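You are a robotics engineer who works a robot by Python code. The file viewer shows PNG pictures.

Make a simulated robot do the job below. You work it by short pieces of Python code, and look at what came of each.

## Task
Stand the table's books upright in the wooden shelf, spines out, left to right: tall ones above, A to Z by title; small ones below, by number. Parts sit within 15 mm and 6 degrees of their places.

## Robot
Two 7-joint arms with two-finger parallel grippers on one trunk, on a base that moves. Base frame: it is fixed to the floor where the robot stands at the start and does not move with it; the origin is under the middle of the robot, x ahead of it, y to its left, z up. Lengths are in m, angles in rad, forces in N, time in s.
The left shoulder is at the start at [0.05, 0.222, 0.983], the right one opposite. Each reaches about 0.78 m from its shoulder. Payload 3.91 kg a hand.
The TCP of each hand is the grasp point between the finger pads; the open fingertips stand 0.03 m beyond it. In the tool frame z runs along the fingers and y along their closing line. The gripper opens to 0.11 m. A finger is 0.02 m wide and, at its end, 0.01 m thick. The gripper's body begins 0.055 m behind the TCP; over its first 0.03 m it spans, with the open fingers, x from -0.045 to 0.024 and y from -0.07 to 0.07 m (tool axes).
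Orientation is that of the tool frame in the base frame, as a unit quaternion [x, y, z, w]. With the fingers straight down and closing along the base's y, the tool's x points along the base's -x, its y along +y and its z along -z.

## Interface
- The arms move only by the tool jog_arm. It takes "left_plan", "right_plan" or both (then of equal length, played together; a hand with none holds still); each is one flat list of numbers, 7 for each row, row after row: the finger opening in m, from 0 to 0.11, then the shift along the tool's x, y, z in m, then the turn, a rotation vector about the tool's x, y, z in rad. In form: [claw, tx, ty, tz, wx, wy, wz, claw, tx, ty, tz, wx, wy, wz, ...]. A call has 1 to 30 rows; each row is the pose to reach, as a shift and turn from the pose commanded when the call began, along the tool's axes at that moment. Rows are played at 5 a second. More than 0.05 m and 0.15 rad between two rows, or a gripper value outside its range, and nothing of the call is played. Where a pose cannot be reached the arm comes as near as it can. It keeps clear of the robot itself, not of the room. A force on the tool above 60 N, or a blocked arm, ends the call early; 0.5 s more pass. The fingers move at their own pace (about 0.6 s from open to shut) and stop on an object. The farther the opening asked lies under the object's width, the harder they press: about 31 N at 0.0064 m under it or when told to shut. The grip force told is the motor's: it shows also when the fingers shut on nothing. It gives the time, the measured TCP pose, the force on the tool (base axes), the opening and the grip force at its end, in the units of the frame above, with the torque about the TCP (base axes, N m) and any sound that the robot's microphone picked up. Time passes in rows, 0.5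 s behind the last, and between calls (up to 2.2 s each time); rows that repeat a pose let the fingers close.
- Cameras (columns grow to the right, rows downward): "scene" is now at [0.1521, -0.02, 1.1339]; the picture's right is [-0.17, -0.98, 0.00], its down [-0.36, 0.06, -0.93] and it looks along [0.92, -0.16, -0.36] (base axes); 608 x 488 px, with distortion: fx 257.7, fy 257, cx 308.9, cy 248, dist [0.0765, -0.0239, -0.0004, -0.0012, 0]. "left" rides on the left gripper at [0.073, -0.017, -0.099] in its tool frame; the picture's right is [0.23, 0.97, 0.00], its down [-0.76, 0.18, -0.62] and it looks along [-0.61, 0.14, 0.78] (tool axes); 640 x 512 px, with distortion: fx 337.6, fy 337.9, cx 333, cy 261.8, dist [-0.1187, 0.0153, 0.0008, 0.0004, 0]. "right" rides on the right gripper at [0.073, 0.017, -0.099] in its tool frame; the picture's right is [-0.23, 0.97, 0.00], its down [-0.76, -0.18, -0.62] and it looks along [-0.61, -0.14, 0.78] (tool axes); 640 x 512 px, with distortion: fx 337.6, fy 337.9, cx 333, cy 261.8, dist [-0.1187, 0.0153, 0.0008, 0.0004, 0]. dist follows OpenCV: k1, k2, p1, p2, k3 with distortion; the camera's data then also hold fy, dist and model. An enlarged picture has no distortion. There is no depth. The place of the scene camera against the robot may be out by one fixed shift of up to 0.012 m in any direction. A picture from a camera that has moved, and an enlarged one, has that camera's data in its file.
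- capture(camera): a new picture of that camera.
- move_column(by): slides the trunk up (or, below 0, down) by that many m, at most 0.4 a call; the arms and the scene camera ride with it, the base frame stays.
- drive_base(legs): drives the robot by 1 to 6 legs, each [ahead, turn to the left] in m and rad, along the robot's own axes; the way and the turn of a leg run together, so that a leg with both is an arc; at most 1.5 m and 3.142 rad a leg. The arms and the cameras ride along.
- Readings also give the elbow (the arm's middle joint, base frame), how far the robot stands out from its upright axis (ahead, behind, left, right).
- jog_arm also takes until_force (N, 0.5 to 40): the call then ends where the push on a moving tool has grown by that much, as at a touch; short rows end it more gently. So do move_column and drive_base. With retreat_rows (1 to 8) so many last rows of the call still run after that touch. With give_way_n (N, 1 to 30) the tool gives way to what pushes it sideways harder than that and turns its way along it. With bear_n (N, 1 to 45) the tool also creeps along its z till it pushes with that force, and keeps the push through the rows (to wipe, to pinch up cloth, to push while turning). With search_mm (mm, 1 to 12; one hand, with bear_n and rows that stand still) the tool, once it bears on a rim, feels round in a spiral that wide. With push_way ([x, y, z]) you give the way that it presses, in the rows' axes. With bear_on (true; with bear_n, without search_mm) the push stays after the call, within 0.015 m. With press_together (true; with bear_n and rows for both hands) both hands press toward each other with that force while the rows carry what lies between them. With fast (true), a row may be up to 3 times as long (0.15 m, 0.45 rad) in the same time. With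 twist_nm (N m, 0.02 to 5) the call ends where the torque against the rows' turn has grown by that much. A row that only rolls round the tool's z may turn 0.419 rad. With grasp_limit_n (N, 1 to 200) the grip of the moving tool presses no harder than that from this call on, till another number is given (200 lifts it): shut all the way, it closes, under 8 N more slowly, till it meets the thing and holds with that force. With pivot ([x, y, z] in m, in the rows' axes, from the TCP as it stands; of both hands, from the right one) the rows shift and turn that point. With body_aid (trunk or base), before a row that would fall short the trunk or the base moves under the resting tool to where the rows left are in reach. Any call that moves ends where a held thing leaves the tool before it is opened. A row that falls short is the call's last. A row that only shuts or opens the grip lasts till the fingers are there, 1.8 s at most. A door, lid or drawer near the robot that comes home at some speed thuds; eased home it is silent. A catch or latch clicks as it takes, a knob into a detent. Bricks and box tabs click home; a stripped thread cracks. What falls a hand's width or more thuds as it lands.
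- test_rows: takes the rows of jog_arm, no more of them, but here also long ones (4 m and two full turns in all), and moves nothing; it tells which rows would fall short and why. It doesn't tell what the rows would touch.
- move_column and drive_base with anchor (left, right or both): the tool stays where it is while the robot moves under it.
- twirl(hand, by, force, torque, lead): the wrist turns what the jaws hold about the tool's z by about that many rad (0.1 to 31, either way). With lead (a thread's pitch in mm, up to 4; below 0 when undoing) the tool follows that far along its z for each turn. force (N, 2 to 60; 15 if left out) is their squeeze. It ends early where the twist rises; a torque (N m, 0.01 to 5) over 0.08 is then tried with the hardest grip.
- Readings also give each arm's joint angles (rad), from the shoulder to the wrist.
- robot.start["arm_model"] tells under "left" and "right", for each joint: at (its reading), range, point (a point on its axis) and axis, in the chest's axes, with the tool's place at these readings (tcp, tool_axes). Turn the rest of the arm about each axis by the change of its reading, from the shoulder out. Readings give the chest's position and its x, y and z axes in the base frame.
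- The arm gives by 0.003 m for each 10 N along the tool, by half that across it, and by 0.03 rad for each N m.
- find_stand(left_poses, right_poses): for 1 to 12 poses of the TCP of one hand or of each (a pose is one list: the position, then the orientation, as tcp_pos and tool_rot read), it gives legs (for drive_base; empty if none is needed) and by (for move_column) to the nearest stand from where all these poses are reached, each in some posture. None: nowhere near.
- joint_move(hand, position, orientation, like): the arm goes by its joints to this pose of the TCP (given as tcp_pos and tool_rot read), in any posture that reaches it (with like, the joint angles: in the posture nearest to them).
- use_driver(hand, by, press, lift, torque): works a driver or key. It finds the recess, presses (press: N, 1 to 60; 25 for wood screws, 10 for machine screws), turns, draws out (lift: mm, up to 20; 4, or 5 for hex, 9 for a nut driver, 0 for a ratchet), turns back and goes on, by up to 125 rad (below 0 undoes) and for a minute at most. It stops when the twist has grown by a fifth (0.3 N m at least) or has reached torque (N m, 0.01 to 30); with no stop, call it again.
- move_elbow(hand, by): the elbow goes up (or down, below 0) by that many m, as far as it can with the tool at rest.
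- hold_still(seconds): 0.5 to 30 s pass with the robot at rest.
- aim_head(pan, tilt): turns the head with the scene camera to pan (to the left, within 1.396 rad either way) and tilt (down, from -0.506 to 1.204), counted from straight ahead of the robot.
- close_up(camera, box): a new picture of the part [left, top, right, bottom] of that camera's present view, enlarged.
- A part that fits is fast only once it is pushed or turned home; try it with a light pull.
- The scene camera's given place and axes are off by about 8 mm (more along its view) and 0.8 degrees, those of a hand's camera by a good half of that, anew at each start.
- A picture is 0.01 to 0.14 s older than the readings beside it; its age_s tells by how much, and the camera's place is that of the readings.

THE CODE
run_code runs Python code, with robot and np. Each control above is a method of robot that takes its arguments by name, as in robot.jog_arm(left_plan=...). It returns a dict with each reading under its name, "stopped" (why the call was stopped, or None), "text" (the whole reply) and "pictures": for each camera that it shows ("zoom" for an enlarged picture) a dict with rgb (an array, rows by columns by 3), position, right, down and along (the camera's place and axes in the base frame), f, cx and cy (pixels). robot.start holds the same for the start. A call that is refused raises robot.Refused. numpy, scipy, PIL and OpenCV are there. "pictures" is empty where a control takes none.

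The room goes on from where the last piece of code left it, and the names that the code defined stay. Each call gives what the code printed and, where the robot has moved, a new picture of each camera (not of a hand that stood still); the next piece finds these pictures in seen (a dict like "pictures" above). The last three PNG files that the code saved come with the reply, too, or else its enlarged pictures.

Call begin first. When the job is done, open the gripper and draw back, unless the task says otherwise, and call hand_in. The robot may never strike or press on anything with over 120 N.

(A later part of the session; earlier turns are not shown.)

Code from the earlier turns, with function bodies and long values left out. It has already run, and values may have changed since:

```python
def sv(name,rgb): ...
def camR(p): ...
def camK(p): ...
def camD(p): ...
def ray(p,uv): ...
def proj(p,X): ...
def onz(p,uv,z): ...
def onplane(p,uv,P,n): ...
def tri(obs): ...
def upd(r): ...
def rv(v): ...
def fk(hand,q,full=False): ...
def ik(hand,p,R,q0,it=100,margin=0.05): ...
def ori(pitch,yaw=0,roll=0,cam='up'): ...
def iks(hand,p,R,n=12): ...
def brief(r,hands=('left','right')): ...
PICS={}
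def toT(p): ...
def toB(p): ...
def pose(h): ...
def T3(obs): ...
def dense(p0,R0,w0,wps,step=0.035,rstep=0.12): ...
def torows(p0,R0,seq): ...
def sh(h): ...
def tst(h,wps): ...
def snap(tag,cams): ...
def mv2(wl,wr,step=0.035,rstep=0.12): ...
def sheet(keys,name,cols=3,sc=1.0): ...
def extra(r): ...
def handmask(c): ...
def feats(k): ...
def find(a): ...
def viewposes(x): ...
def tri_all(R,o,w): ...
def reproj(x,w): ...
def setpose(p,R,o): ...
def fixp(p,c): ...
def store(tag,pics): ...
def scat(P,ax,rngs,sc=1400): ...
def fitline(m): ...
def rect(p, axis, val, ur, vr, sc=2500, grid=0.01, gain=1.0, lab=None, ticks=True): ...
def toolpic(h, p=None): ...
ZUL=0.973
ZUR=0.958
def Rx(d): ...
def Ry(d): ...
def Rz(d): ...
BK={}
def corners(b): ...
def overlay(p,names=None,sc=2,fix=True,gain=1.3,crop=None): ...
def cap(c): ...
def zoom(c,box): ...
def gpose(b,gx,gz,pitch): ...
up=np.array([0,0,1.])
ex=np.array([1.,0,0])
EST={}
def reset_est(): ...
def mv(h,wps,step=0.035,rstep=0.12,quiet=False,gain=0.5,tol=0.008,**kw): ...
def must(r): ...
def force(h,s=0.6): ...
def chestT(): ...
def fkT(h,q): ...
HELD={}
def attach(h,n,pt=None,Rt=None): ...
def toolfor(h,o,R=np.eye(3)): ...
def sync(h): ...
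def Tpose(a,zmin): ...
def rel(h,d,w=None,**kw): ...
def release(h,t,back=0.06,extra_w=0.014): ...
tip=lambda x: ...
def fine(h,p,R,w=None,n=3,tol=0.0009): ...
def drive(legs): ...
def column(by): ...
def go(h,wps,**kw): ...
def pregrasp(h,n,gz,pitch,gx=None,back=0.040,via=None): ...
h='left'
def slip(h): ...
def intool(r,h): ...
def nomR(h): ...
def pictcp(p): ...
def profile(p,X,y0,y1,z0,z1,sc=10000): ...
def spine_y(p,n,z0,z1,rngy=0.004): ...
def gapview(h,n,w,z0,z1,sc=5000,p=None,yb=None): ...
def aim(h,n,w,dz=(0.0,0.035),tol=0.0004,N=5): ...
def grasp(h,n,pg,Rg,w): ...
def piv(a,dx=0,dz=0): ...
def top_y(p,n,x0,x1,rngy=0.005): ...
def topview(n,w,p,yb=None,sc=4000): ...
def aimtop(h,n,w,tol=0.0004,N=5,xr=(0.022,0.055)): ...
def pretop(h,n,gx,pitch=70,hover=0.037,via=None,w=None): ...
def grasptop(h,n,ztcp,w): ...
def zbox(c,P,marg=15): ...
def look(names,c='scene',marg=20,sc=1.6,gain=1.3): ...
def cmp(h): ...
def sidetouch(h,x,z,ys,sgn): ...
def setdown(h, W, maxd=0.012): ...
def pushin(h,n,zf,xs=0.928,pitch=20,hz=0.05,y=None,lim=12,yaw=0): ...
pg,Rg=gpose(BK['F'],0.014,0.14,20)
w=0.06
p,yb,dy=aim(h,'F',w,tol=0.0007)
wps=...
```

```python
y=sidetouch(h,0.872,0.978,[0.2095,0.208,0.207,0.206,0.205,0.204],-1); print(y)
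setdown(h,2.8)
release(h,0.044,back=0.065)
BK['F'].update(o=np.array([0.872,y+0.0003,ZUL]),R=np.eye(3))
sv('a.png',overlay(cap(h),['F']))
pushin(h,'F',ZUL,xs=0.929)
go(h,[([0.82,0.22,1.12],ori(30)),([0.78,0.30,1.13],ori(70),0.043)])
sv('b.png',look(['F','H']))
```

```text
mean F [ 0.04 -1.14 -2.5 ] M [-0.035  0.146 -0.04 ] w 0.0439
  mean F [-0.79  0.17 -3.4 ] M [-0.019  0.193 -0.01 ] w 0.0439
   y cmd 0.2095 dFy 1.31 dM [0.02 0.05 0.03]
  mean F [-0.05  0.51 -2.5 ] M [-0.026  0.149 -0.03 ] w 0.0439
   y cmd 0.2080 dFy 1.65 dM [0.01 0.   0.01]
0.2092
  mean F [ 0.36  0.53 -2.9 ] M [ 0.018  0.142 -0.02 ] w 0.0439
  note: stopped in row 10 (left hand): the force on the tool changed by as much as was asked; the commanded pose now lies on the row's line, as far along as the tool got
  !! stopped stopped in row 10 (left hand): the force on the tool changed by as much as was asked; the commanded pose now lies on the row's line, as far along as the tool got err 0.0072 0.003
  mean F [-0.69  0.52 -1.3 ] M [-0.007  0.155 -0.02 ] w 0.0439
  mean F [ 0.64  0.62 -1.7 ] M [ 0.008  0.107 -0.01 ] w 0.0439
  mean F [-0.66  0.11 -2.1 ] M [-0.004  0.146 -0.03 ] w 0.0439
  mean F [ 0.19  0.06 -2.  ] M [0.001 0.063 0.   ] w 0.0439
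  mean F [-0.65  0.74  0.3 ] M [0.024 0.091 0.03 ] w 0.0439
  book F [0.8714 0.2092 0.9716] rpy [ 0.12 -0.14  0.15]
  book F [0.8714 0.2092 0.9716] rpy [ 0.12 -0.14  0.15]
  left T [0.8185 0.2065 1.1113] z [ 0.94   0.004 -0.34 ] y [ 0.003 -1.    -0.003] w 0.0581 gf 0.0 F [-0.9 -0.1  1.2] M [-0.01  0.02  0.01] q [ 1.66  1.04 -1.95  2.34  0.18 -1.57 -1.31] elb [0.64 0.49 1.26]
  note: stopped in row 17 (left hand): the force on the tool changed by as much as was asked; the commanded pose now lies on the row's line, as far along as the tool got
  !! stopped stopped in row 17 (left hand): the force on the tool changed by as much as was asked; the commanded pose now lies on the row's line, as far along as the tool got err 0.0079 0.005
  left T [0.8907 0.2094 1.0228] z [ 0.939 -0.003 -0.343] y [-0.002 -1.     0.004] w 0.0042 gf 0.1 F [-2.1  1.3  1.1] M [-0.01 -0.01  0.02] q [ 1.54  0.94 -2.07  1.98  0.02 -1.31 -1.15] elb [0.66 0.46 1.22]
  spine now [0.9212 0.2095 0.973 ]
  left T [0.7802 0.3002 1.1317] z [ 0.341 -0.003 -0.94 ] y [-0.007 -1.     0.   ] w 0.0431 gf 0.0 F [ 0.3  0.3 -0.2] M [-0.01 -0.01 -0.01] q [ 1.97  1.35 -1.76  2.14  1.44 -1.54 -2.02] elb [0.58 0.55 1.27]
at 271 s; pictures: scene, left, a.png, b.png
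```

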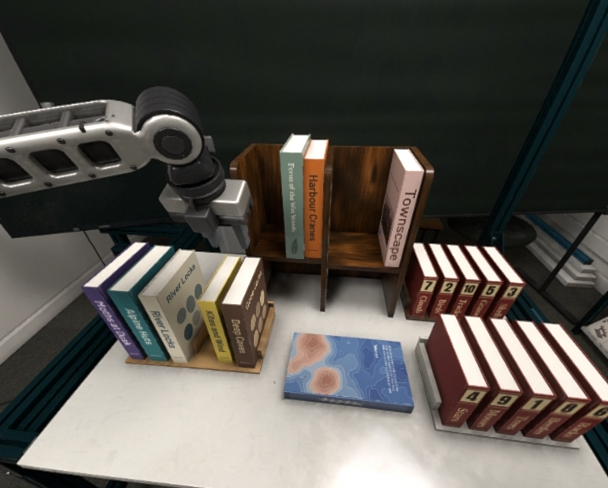

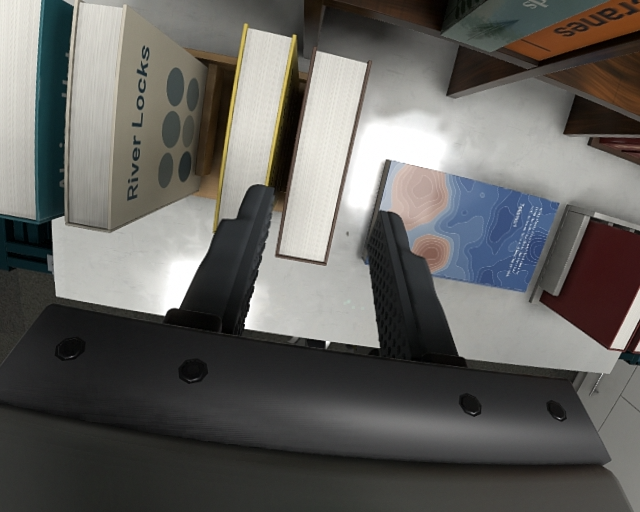

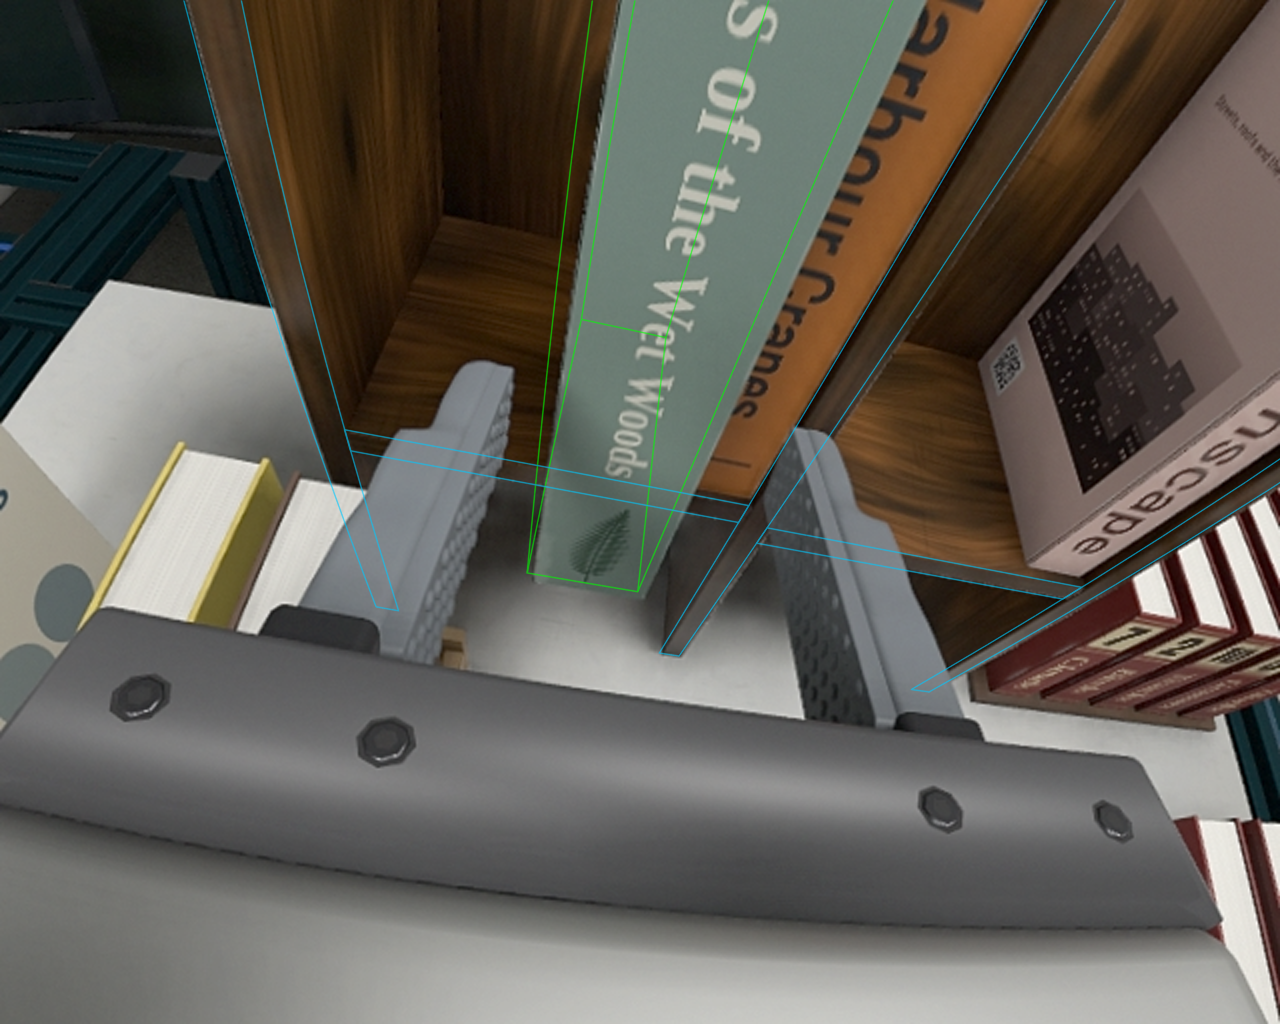

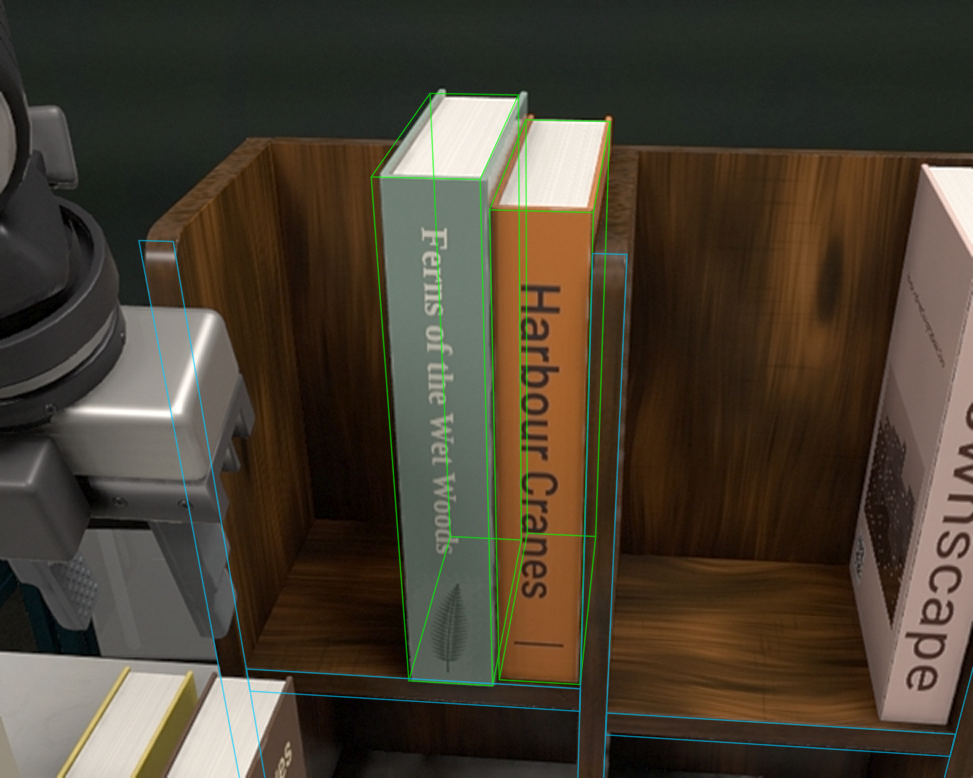

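```python
def nudge(h,n,zf,xs=0.929,pitch=20,hz=0.05,y=None,via=None,yaw=0,lim=8):
    b=BK[n]; R=ori(pitch,yaw); off=0.029*R[:,2]+0.0095*R[:,0]; y=b['o'][1] if y is None else y
    tip=lambda x,dz=0: np.array([x,y,zf+hz+dz])-off
    x0=b['o'][0]
    go(h,(via or [])+[(tip(x0-0.025),R,0.004),(tip(x0-0.01),R,0.004)],step=0.03,quiet=True); fine(h,tip(x0-0.004),R,0.004,n=2)
    r=mv(h,[(tip(x0-0.001),R),(tip(xs,0.003),R)],step=0.001,until_force=lim,gain=0.3)
    b['o']=np.array([pose(h)[0][0]+off[0],y,zf]); print('  spine now',b['o'].round(4))
    ok=r['ok']; must(rel(h,[-0.05,0,0.02],step=0.02,quiet=True)); return ok
BK['F']['o'][1]=0.207
nudge(h,'F',ZUL,via=[([0.82,0.22,1.12],ori(30),0.004)])
p=cap(h); sv('b.png',rect(p,'X',0.928,(0.34,0.12),(1.14,0.94),sc=4000,gain=1.6))
pt,w,dy=pretop(h,'D',0.035,via=[([0.82,0.22,1.12],ori(30)),([0.78,0.30,1.13],ori(70),0.043)])
sv('c.png',look(['F','H']))
```

```text
note: stopped in row 10 (left hand): the force on the tool changed by as much as was asked; the commanded pose now lies on the row's line, as far along as the tool got
  !! stopped stopped in row 10 (left hand): the force on the tool changed by as much as was asked; the commanded pose now lies on the row's line, as far along as the tool got err 0.0091 0.006
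  left T [0.8897 0.2071 1.0247] z [ 0.938 -0.001 -0.347] y [-0.002 -1.    -0.003] w 0.0042 gf 0.0 F [-3.2  0.2  0.1] M [-0.02  0.04  0.01] q [ 1.54  0.93 -2.06  1.98  0.03 -1.32 -1.17] elb [0.67 0.46 1.23]
  spine now [0.9202 0.207  0.973 ]
  aim D dy 0.0007 pages 0.0342 y 0.2999
  aim D dy -0.0000 pages 0.0340 y 0.3001
at 282 s; pictures: scene, left, b.png, a.png, c.png
```

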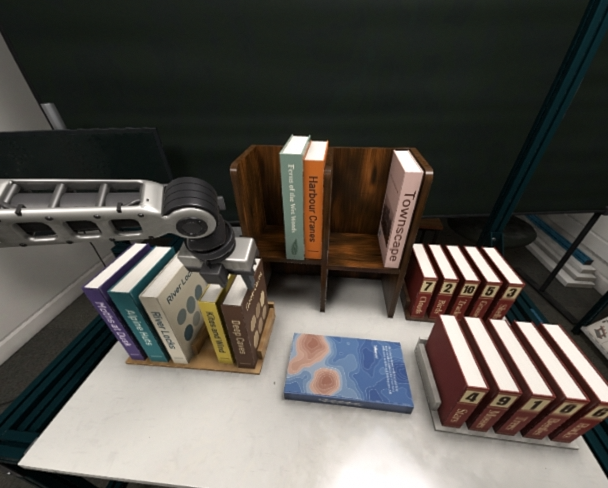

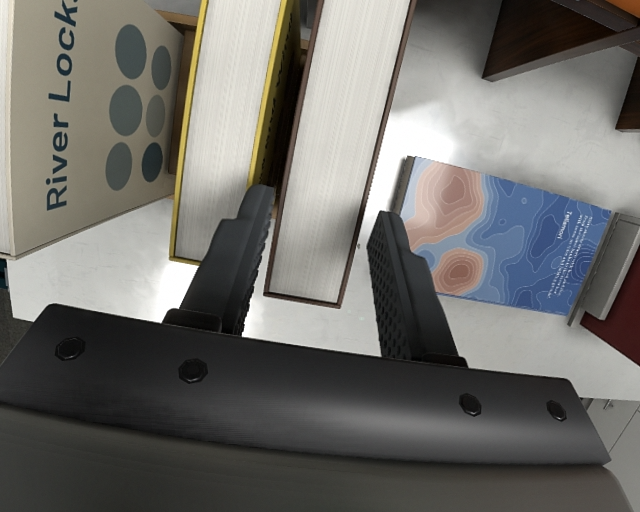

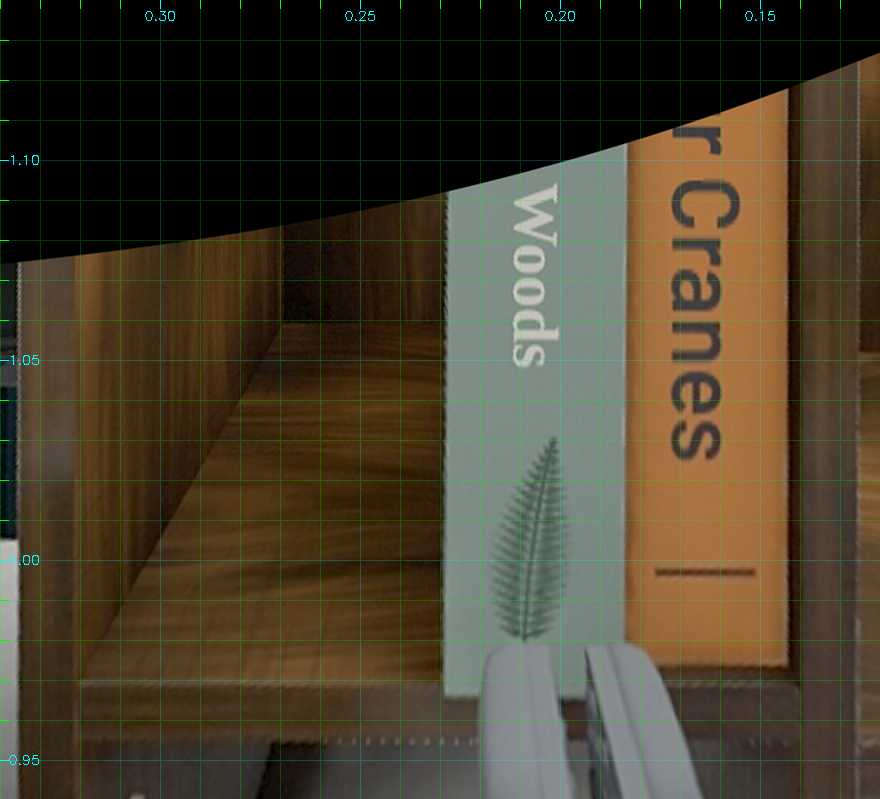

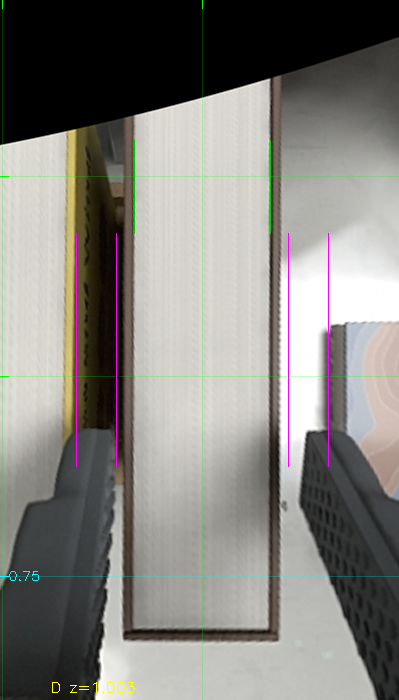

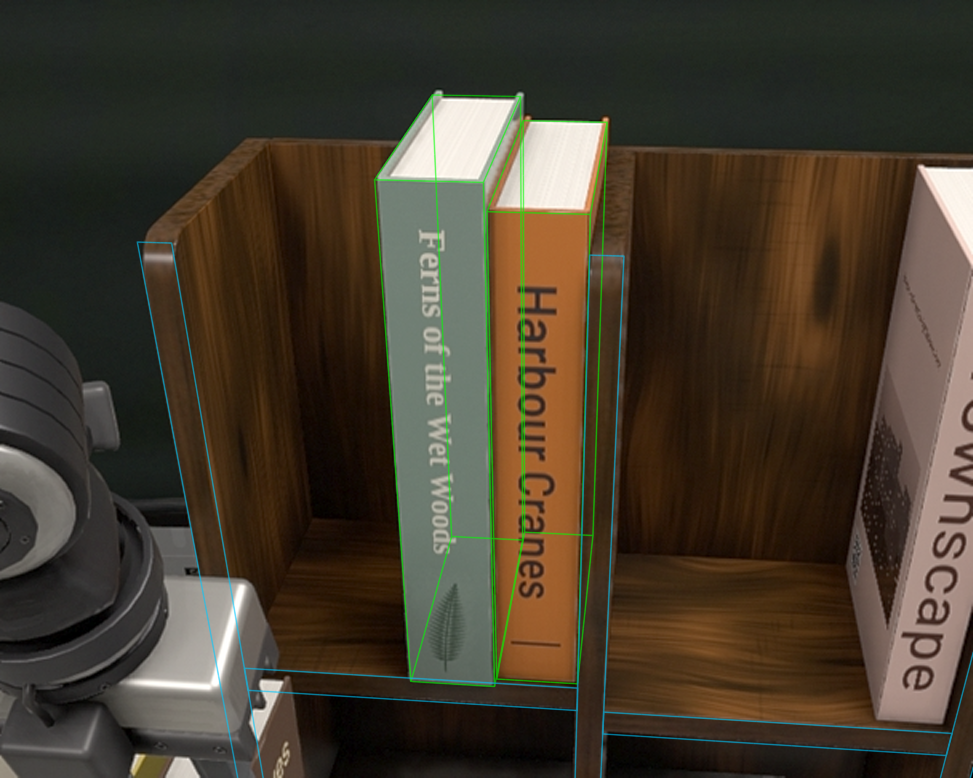

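```python
p,R=EST[h]
nudge(h,'F',ZUL,hz=0.125,xs=0.930,via=[(p+0.06*up,R),([0.82,0.22,1.13],ori(30),0.004)],lim=7)
p=cap(h); sv('b.png',rect(p,'z',0.973,(0.34,0.12),(1.09,0.89),sc=4000,gain=1.6))
pt,w,dy=pretop(h,'D',0.035,via=[([0.82,0.22,1.13],ori(30)),([0.78,0.30,1.13],ori(70),0.043)])
sv('c.png',look(['F','H']))
```

```text
left T [0.8981 0.2062 1.1022] z [ 0.94  -0.005 -0.341] y [-0.005 -1.     0.001] w 0.0045 gf 0.0 F [-4.4 -0.  -0.6] M [-0.03  0.04  0.02] q [ 1.68  1.   -1.97  2.05  0.2  -1.32 -1.34] elb [0.66 0.47 1.25]
  spine now [0.9286 0.207  0.973 ]
  aim D dy 0.0008 pages 0.0340 y 0.2990
  aim D dy -0.0004 pages 0.0342 y 0.3001
at 294 s; pictures: scene, b.png, a.png, c.png
```

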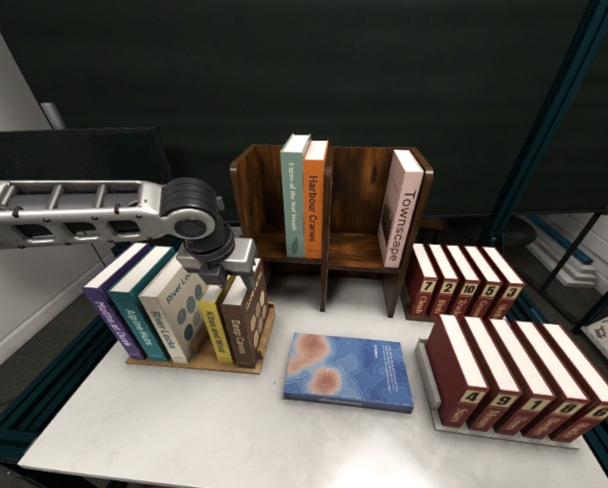

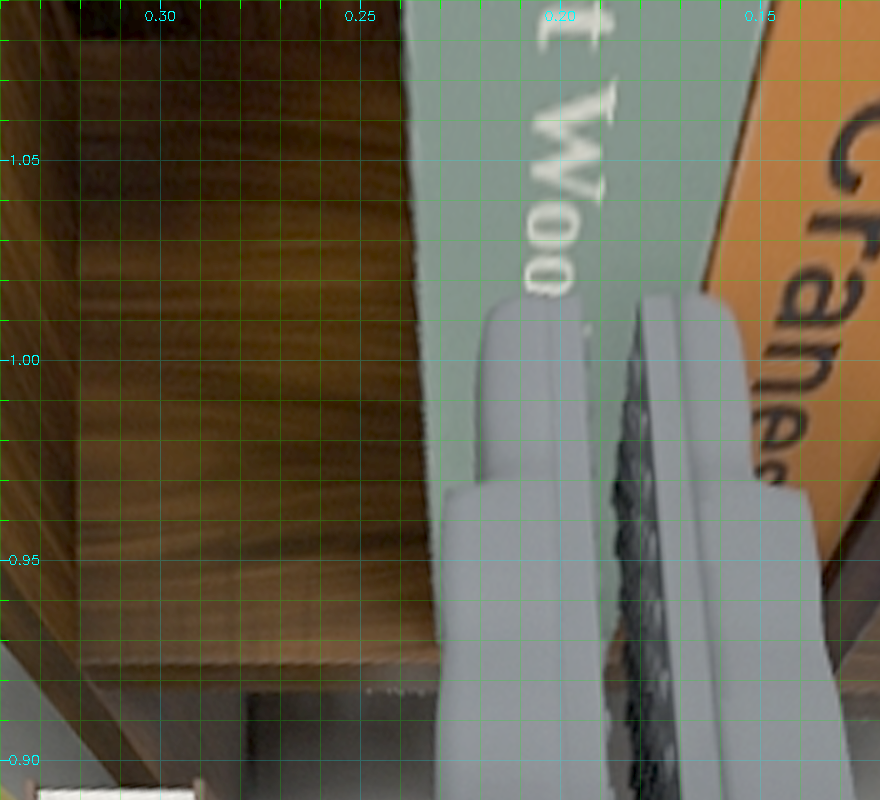

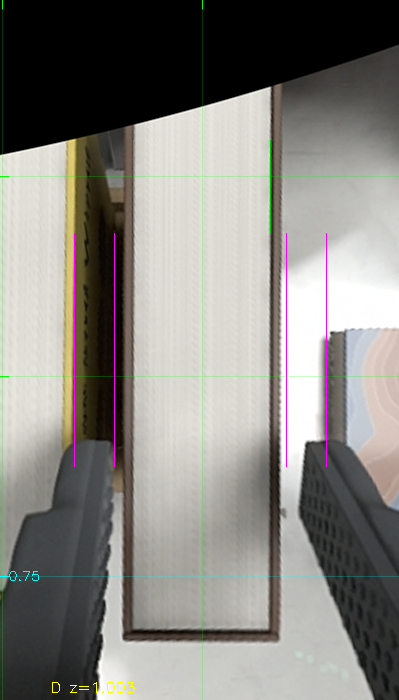

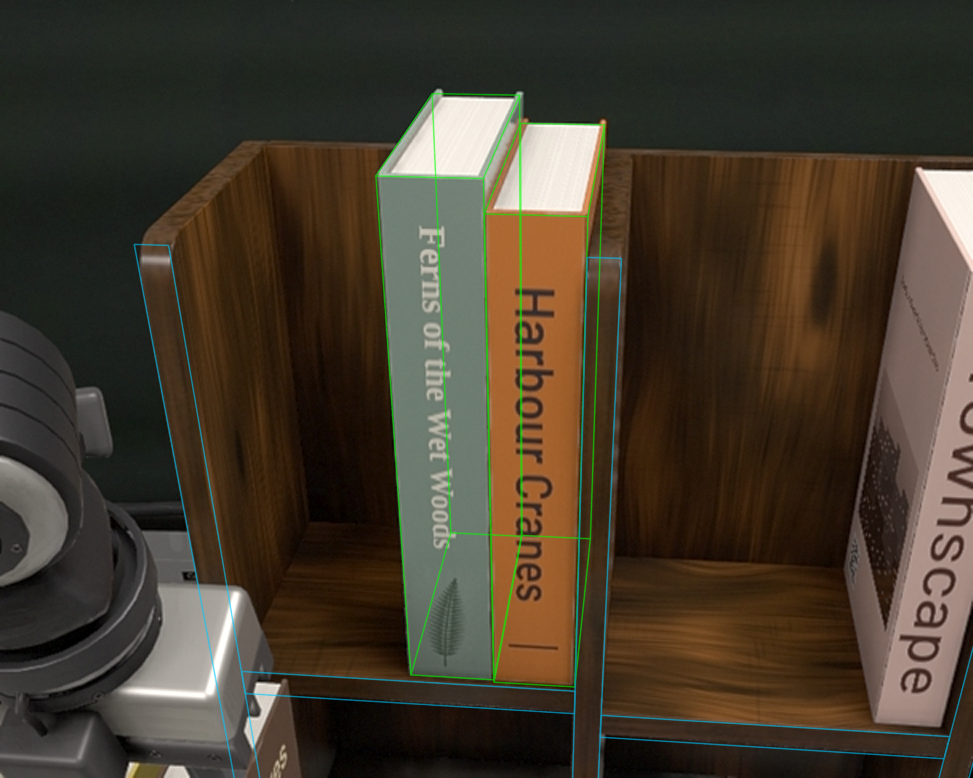

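```python
must(rel(h,[0,-0.0011,0],gain=0,quiet=True))
p=cap(h); pt_=pictcp(p)[0]; print(top_y(p,'D',pt_[0]+0.022,pt_[0]+0.055)[0]-pt_[1])
BK['D']['d']=(0.148,0.039,0.214)
grasptop(h,'D',1.0035,w)
must(rel(h,[0,0,0.012],step=0.004)); force(h); sync(h)
must(rel(h,[0,0,0.02],step=0.008)); force(h); sync(h)
sv('a.png',look(['D'])); sv('b.png',np.hstack([PICS['g0l']['rgb'],cap(h)['rgb']]))
```

```text
0.0018935742191693583
  note: stopped in row 4 (left hand): the force on the tool changed by as much as was asked; the commanded pose now lies on the row's line, as far along as the tool got
  !! stopped stopped in row 4 (left hand): the force on the tool changed by as much as was asked; the commanded pose now lies on the row's line, as far along as the tool got err 0.0314 0.004
Traceback (most recent call last):
  File "code56", line 5, in <module>
    grasptop(h,'D',1.0035,w)
    ~~~~~~~~^^^^^^^^^^^^^^^^
  File "code47", line 4, in grasptop
    must(mv(h,[([p[0],p[1],ztcp],R,w)],step=0.004,until_force=3,quiet=True,gain=0))
    ~~~~^^^^^^^^^^^^^^^^^^^^^^^^^^^^^^^^^^^^^^^^^^^^^^^^^^^^^^^^^^^^^^^^^^^^^^^^^^^
  File "code20", line 22, in must
    if not r['ok']: raise RuntimeError('move fell short')
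                    ^^^^^^^^^^^^^^^^^^^^^^^^^^^^^^^^^^^^^
RuntimeError: move fell short
at 295 s; pictures: scene, left
```

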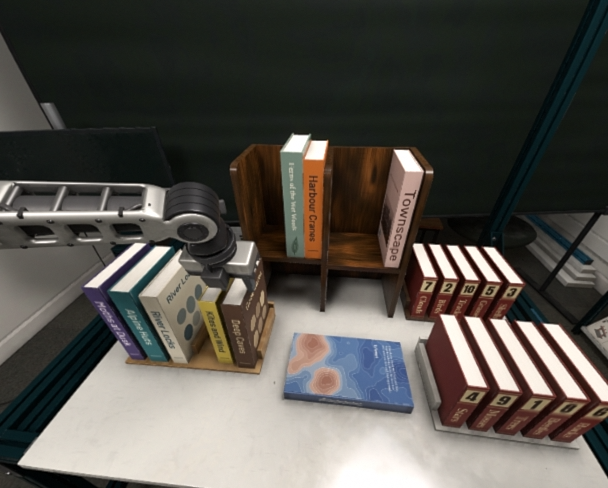

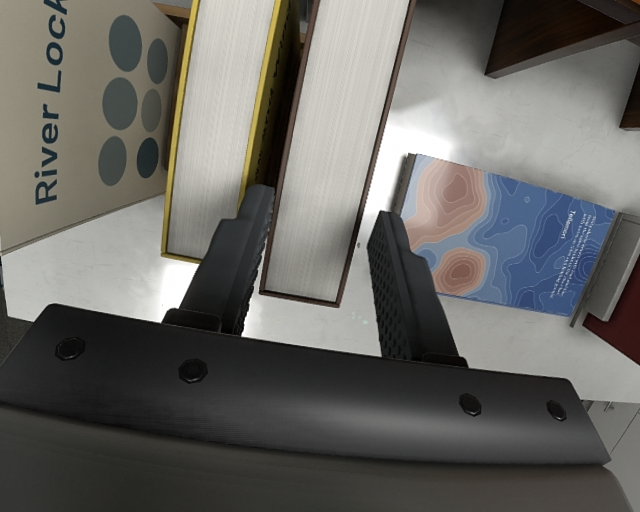

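```python
def aimtop(h,n,w,tol=0.00035,N=7,xr=(0.022,0.055),off=0.0):
    for i in range(N):
        p=cap(h); pt=pictcp(p)[0]; yb=top_y(p,n,pt[0]+xr[0],pt[0]+xr[1]); dy=yb[0]-pt[1]+off
        print('  aim',n,'dy %.4f pages %.4f'%(dy,yb[1]),'y %.4f'%yb[0])
        if abs(dy)<tol or i==N-1: break
        must(rel(h,[0,dy*0.7,0],gain=0,quiet=True))
    return p,yb,dy
must(rel(h,[0,0.001,0.004],gain=0,quiet=True))
p,yb,dy=aimtop(h,'D',w,off=-0.0006); sv('c.png',topview('D',w,p,yb,sc=5000))
grasptop(h,'D',1.0035,w)
must(rel(h,[0,0,0.012],step=0.004)); force(h); sync(h)
must(rel(h,[0,0,0.02],step=0.008)); force(h); sync(h)
sv('a.png',look(['D'])); sv('b.png',np.hstack([PICS['g0l']['rgb'],cap(h)['rgb']]))
```

```text
aim D dy -0.0006 pages 0.0340 y 0.3005
  aim D dy -0.0007 pages 0.0342 y 0.2992
  aim D dy 0.0010 pages 0.0340 y 0.3002
  aim D dy -0.0000 pages 0.0340 y 0.2989
  left T [0.7666 0.2984 1.0029] z [ 0.346  0.005 -0.938] y [ 0.002 -1.    -0.005] w 0.04 gf 30.7 F [ 0.3  1.5 -0.5] M [0.16 0.05 0.01] q [ 1.69  1.36 -1.93  2.2   1.1  -1.25 -1.85] elb [0.58 0.55 1.24]
  left T [0.7691 0.2994 1.0144] z [ 0.342  0.001 -0.94 ] y [ 0.003 -1.    -0.   ] w 0.04 gf 31.0 F [ 0.9  0.2 -7.5] M [ 0.03  0.25 -0.05] q [ 1.71  1.37 -1.91  2.2   1.14 -1.28 -1.87] elb [0.58 0.55 1.24]
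  mean F [-0.31  0.64 -8.2 ] M [0.008 0.307 0.01 ] w 0.04
  book D [0.7346 0.2994 0.8012] rpy [-0.31  0.43  0.08]
  left T [0.7676 0.2998 1.0342] z [ 0.339  0.003 -0.941] y [ 0.003 -1.    -0.002] w 0.04 gf 31.2 F [-0.1 -1.  -7.6] M [-0.01  0.34  0.  ] q [ 1.75  1.38 -1.87  2.22  1.19 -1.33 -1.9 ] elb [0.58 0.56 1.25]
  mean F [-0.19  0.26 -6.8 ] M [-0.036  0.314 -0.01 ] w 0.04
  book D [0.7345 0.2995 0.822 ] rpy [-0.31  0.43  0.08]
at 304 s; pictures: scene, left, c.png, a.png, b.png
```

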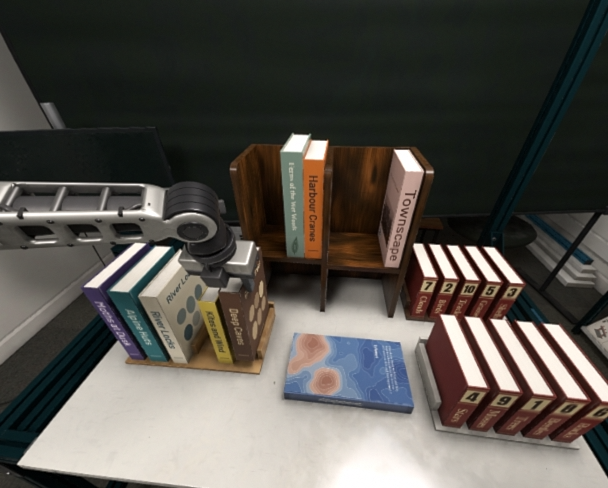

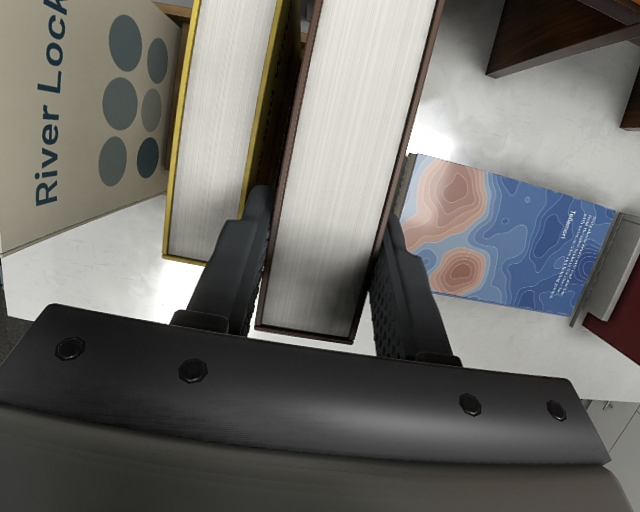

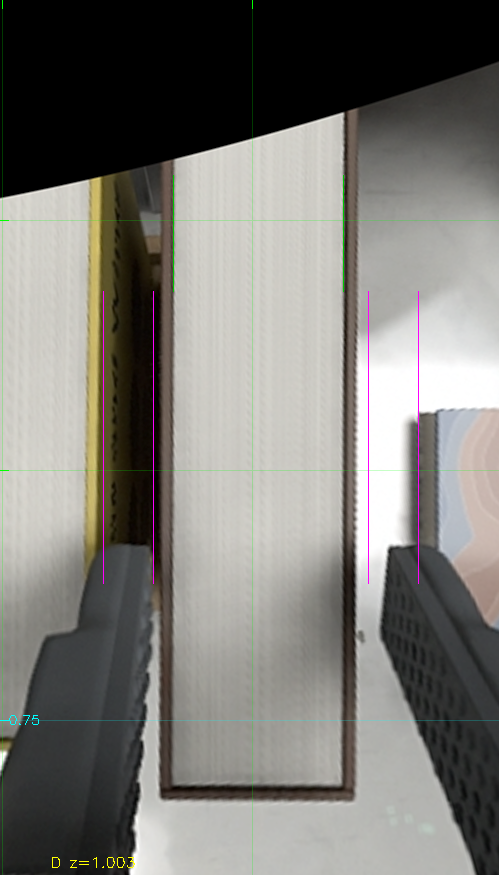

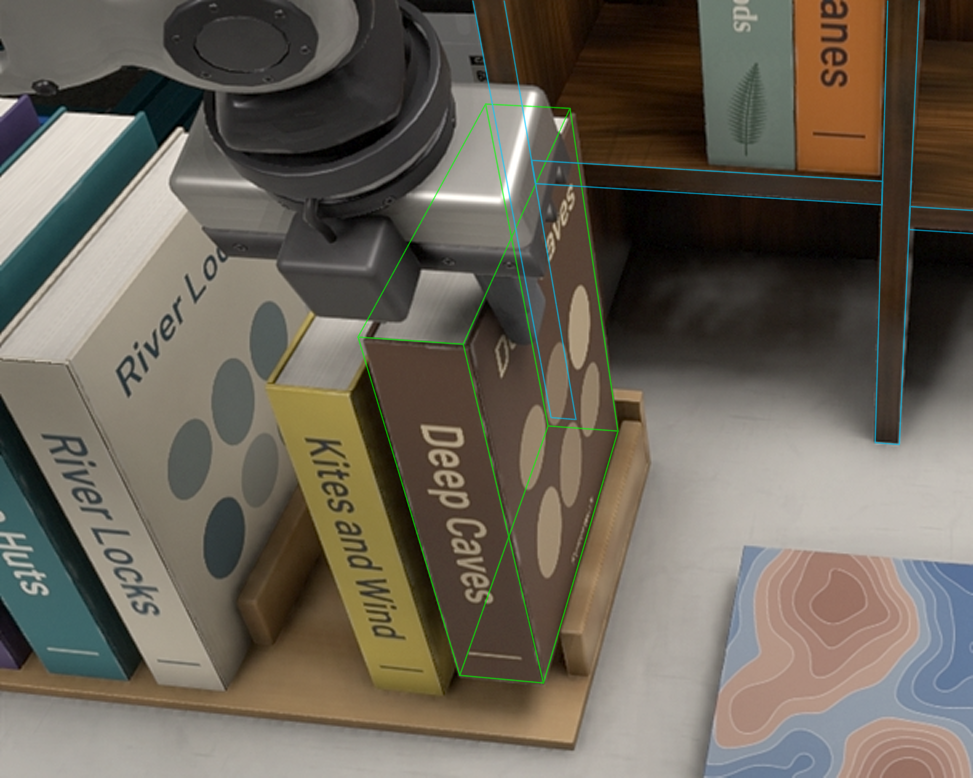

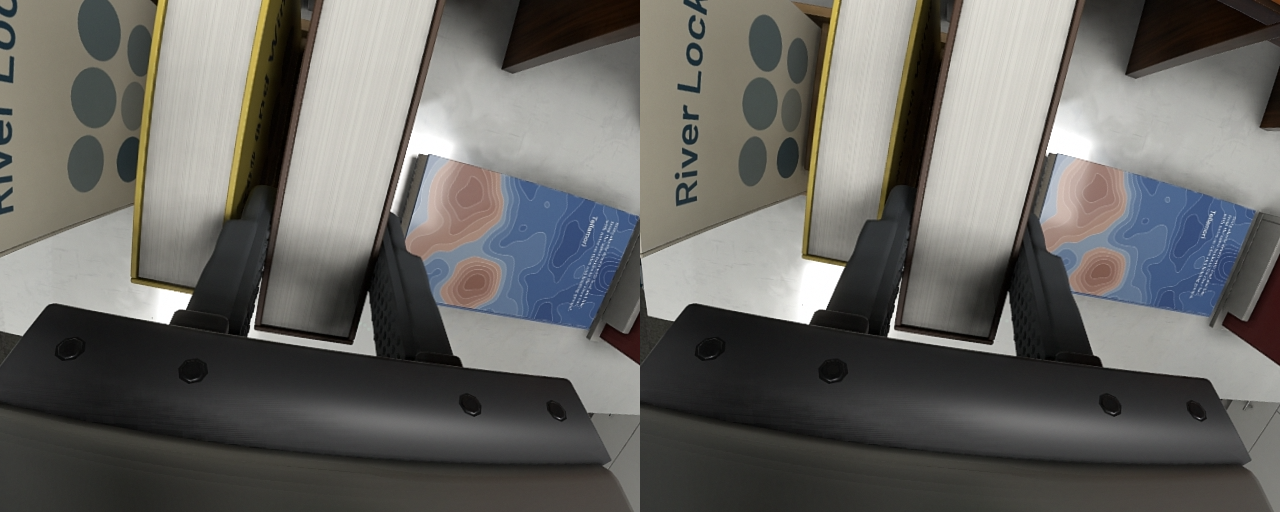

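```python
def snapheld(h):
    n,ot,Rb=HELD[h]; y=np.array([0,np.sign(Rb[1,1]),0.]); x=Rb[:,0]-y*(Rb[:,0]@y); x/=np.linalg.norm(x)
    HELD[h]=(n,ot*np.array([1,0,1]),np.array([x,y,np.cross(x,y)]).T)
def sidetouch(h,x,z,ys,sgn,thr=2.0):
    Fs=[force(h,1.0) for _ in range(2)]; F0=np.mean([f[0] for f in Fs],0); M0=np.mean([f[1] for f in Fs],0)
    for y in ys:
        must(mv(h,[toolfor(h,[x,y,z])],quiet=True,gain=0.1)); F,M=force(h,1.0); print('   y cmd %.4f'%y,'dFy %.2f'%(F[1]-F0[1]),'dM',(M-M0).round(2))
        if -sgn*(F[1]-F0[1])>thr or np.hypot(M[0]-M0[0],M[2]-M0[2])>0.14:
            must(rel(h,[0,-sgn*0.001,0],gain=0,quiet=True)); return y-sgn*0.001
    return y
snapheld(h); BK['D']['d']=(0.148,0.0398,0.214)
go(h,[toolfor(h,[0.735,0.30,0.90]),toolfor(h,[0.74,0.29,0.985]),toolfor(h,[0.755,0.260,0.985])],step=0.025); sync(h)
go(h,[toolfor(h,[0.762,0.258,0.981])],quiet=True); sync(h)
sv('a.png',look(['D','F'])); sv('b.png',np.hstack([PICS['g0l']['rgb'],cap(h)['rgb']]))
```

```text
left T [0.7883 0.2596 1.1989] z [ 0.348 -0.001 -0.937] y [-0.001 -1.     0.   ] w 0.04 gf 31.1 F [-0.5  0.  -8.4] M [ 0.01  0.33 -0.04] q [ 2.05  1.16 -1.65  2.01  1.57 -1.68 -1.97] elb [0.61 0.51 1.3 ]
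  book D [0.7562 0.2596 0.9855] rpy [-0.   -0.16 -0.08]
  book D [0.763  0.2581 0.9829] rpy [-0.   -0.16 -0.08]
at 308 s; pictures: scene, left, a.png, b.png
```

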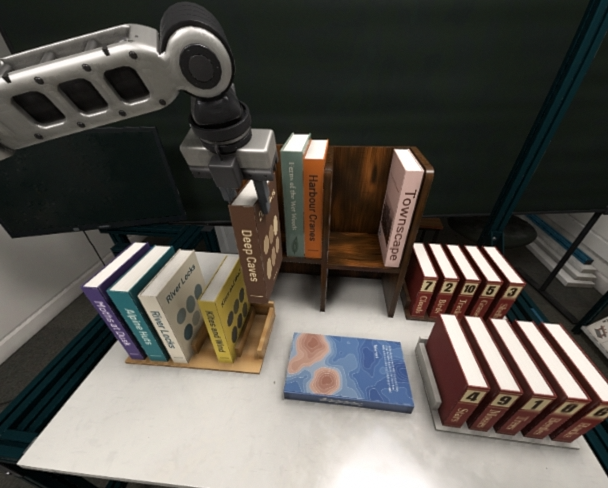

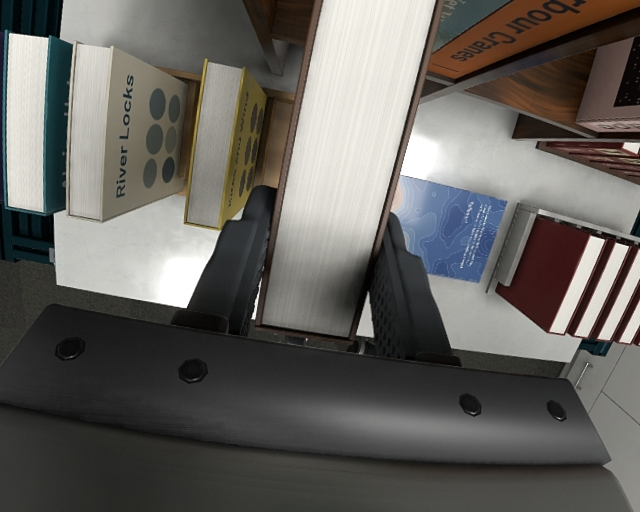

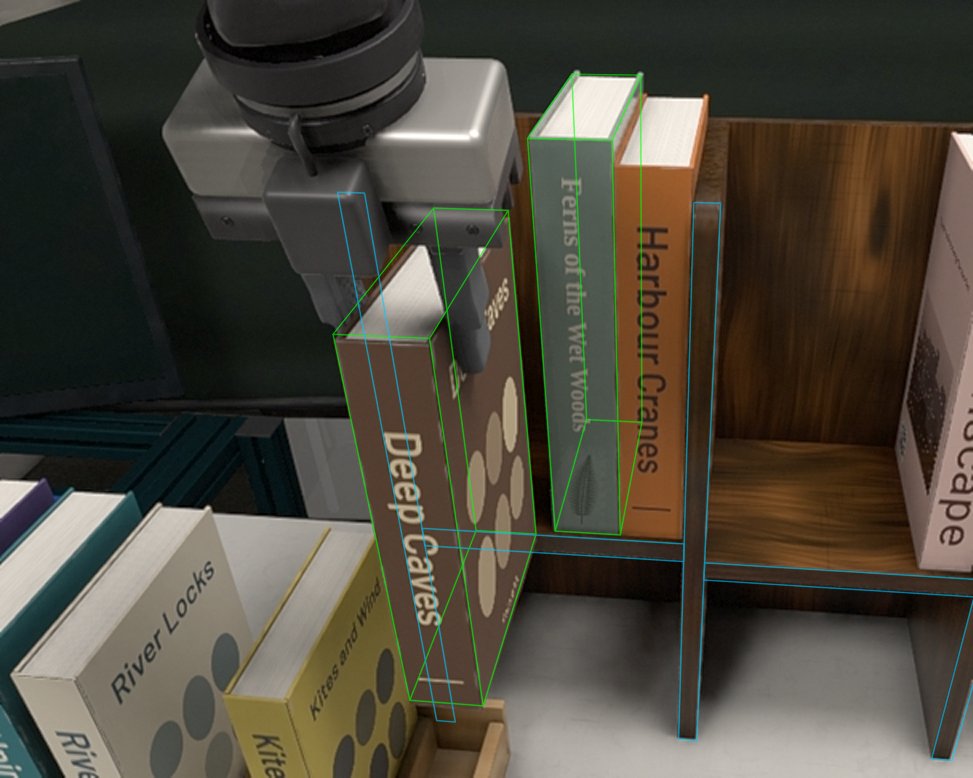

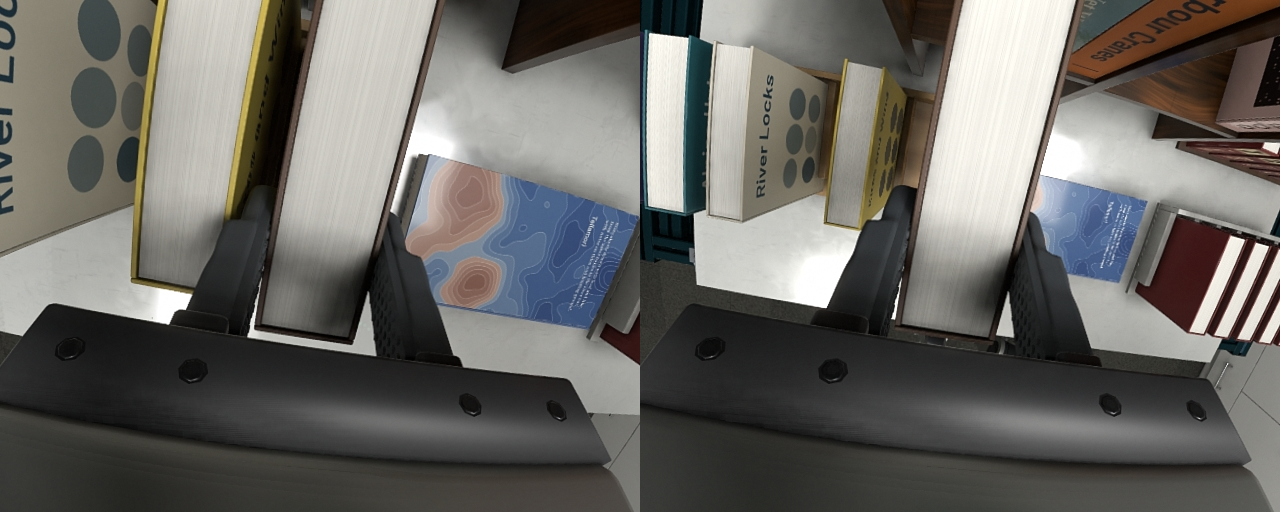

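```python
def finish_top(h,n,zf,y,xs=0.928,x0=None):
    t=BK[n]['d'][1]; x0=BK[n]['o'][0] if x0 is None else x0
    release(h,t,back=0.085)
    BK[n].update(o=np.array([x0,y,zf]),R=np.eye(3))
    p,R=EST[h]; go(h,[(p+[-0.005,0,-0.01],ori(28))],quiet=True)
    sv('a.png',overlay(cap(h),[n],sc=1.6))
    return pushin(h,n,zf,xs=xs,pitch=28)
must(mv(h,[toolfor(h,[0.80,0.256,0.980]),toolfor(h,[0.870,0.255,0.979])],step=0.008,until_force=5)); sync(h)
y=sidetouch(h,0.870,0.978,[0.252,0.2505,0.2495,0.2485,0.2475],-1); print(y)
setdown(h,7.8)
finish_top(h,'D',ZUL,y)
p=cap(h); sv('b.png',rect(p,'X',0.928,(0.34,0.12),(1.12,0.94),sc=4000,gain=1.6))
```

```text
left T [0.902  0.2557 1.1932] z [ 0.345  0.001 -0.939] y [-0.001 -1.    -0.001] w 0.04 gf 31.0 F [ 0.5  0.1 -8.2] M [-0.    0.34 -0.03] q [ 1.97  0.96 -1.71  1.52  1.52 -1.55 -2.25] elb [0.65 0.47 1.31]
  book D [0.869 0.256 0.98 ] rpy [ 0.07  0.08 -0.07]
  mean F [ 0.14  0.88 -7.1 ] M [0.005 0.316 0.01 ] w 0.04
  mean F [ 0.17  0.47 -7.4 ] M [-0.01   0.332 -0.04 ] w 0.04
  mean F [-0.55 -0.59 -8.1 ] M [0.009 0.338 0.04 ] w 0.04
   y cmd 0.2520 dFy -1.27 dM [0.01 0.01 0.06]
  mean F [ 0.58  0.5  -8.3 ] M [0.012 0.329 0.01 ] w 0.04
   y cmd 0.2505 dFy -0.18 dM [0.01 0.   0.02]
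  mean F [ 0.48  0.15 -8.2 ] M [0.134 0.273 0.04 ] w 0.04
   y cmd 0.2495 dFy -0.53 dM [ 0.14 -0.05  0.06]
0.2505
  mean F [-0.6  -0.08 -7.9 ] M [0.063 0.334 0.04 ] w 0.04
  note: stopped in row 8 (left hand): the force on the tool changed by as much as was asked; the commanded pose now lies on the row's line, as far along as the tool got
  !! stopped stopped in row 8 (left hand): the force on the tool changed by as much as was asked; the commanded pose now lies on the row's line, as far along as the tool got err 0.0102 0.007
  mean F [-0.19 -0.06 -4.4 ] M [ 0.064  0.198 -0.03 ] w 0.04
  mean F [-0.95 -0.3  -3.2 ] M [ 0.041  0.202 -0.01 ] w 0.04
  mean F [0.96 0.62 0.3 ] M [0.079 0.182 0.01 ] w 0.04
  book D [0.8689 0.2497 0.9756] rpy [-0.18 -0.32 -0.25]
  book D [0.8689 0.2497 0.9756] rpy [-0.18 -0.32 -0.25]
  left T [0.8161 0.2511 1.1866] z [ 0.351 -0.006 -0.936] y [-0.003 -1.     0.006] w 0.0539 gf 0.0 F [-0.1  0.5  1.1] M [ 0.02 -0.03 -0.01] q [ 1.99  1.1  -1.66  1.92  1.52 -1.63 -2.01] elb [0.62 0.5  1.3 ]
  left T [0.8973 0.2504 1.0297] z [ 0.884  0.004 -0.468] y [ 0.002 -1.    -0.004] w 0.0041 gf 0.1 F [-3.   0.6  0.2] M [-0.01  0.04 -0.01] q [ 1.55  1.09 -1.99  1.99  0.18 -1.16 -1.33] elb [0.64 0.5  1.23]
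  spine now [0.9274 0.2505 0.973 ]
at 339 s; pictures: scene, left, a.png, b.png
```

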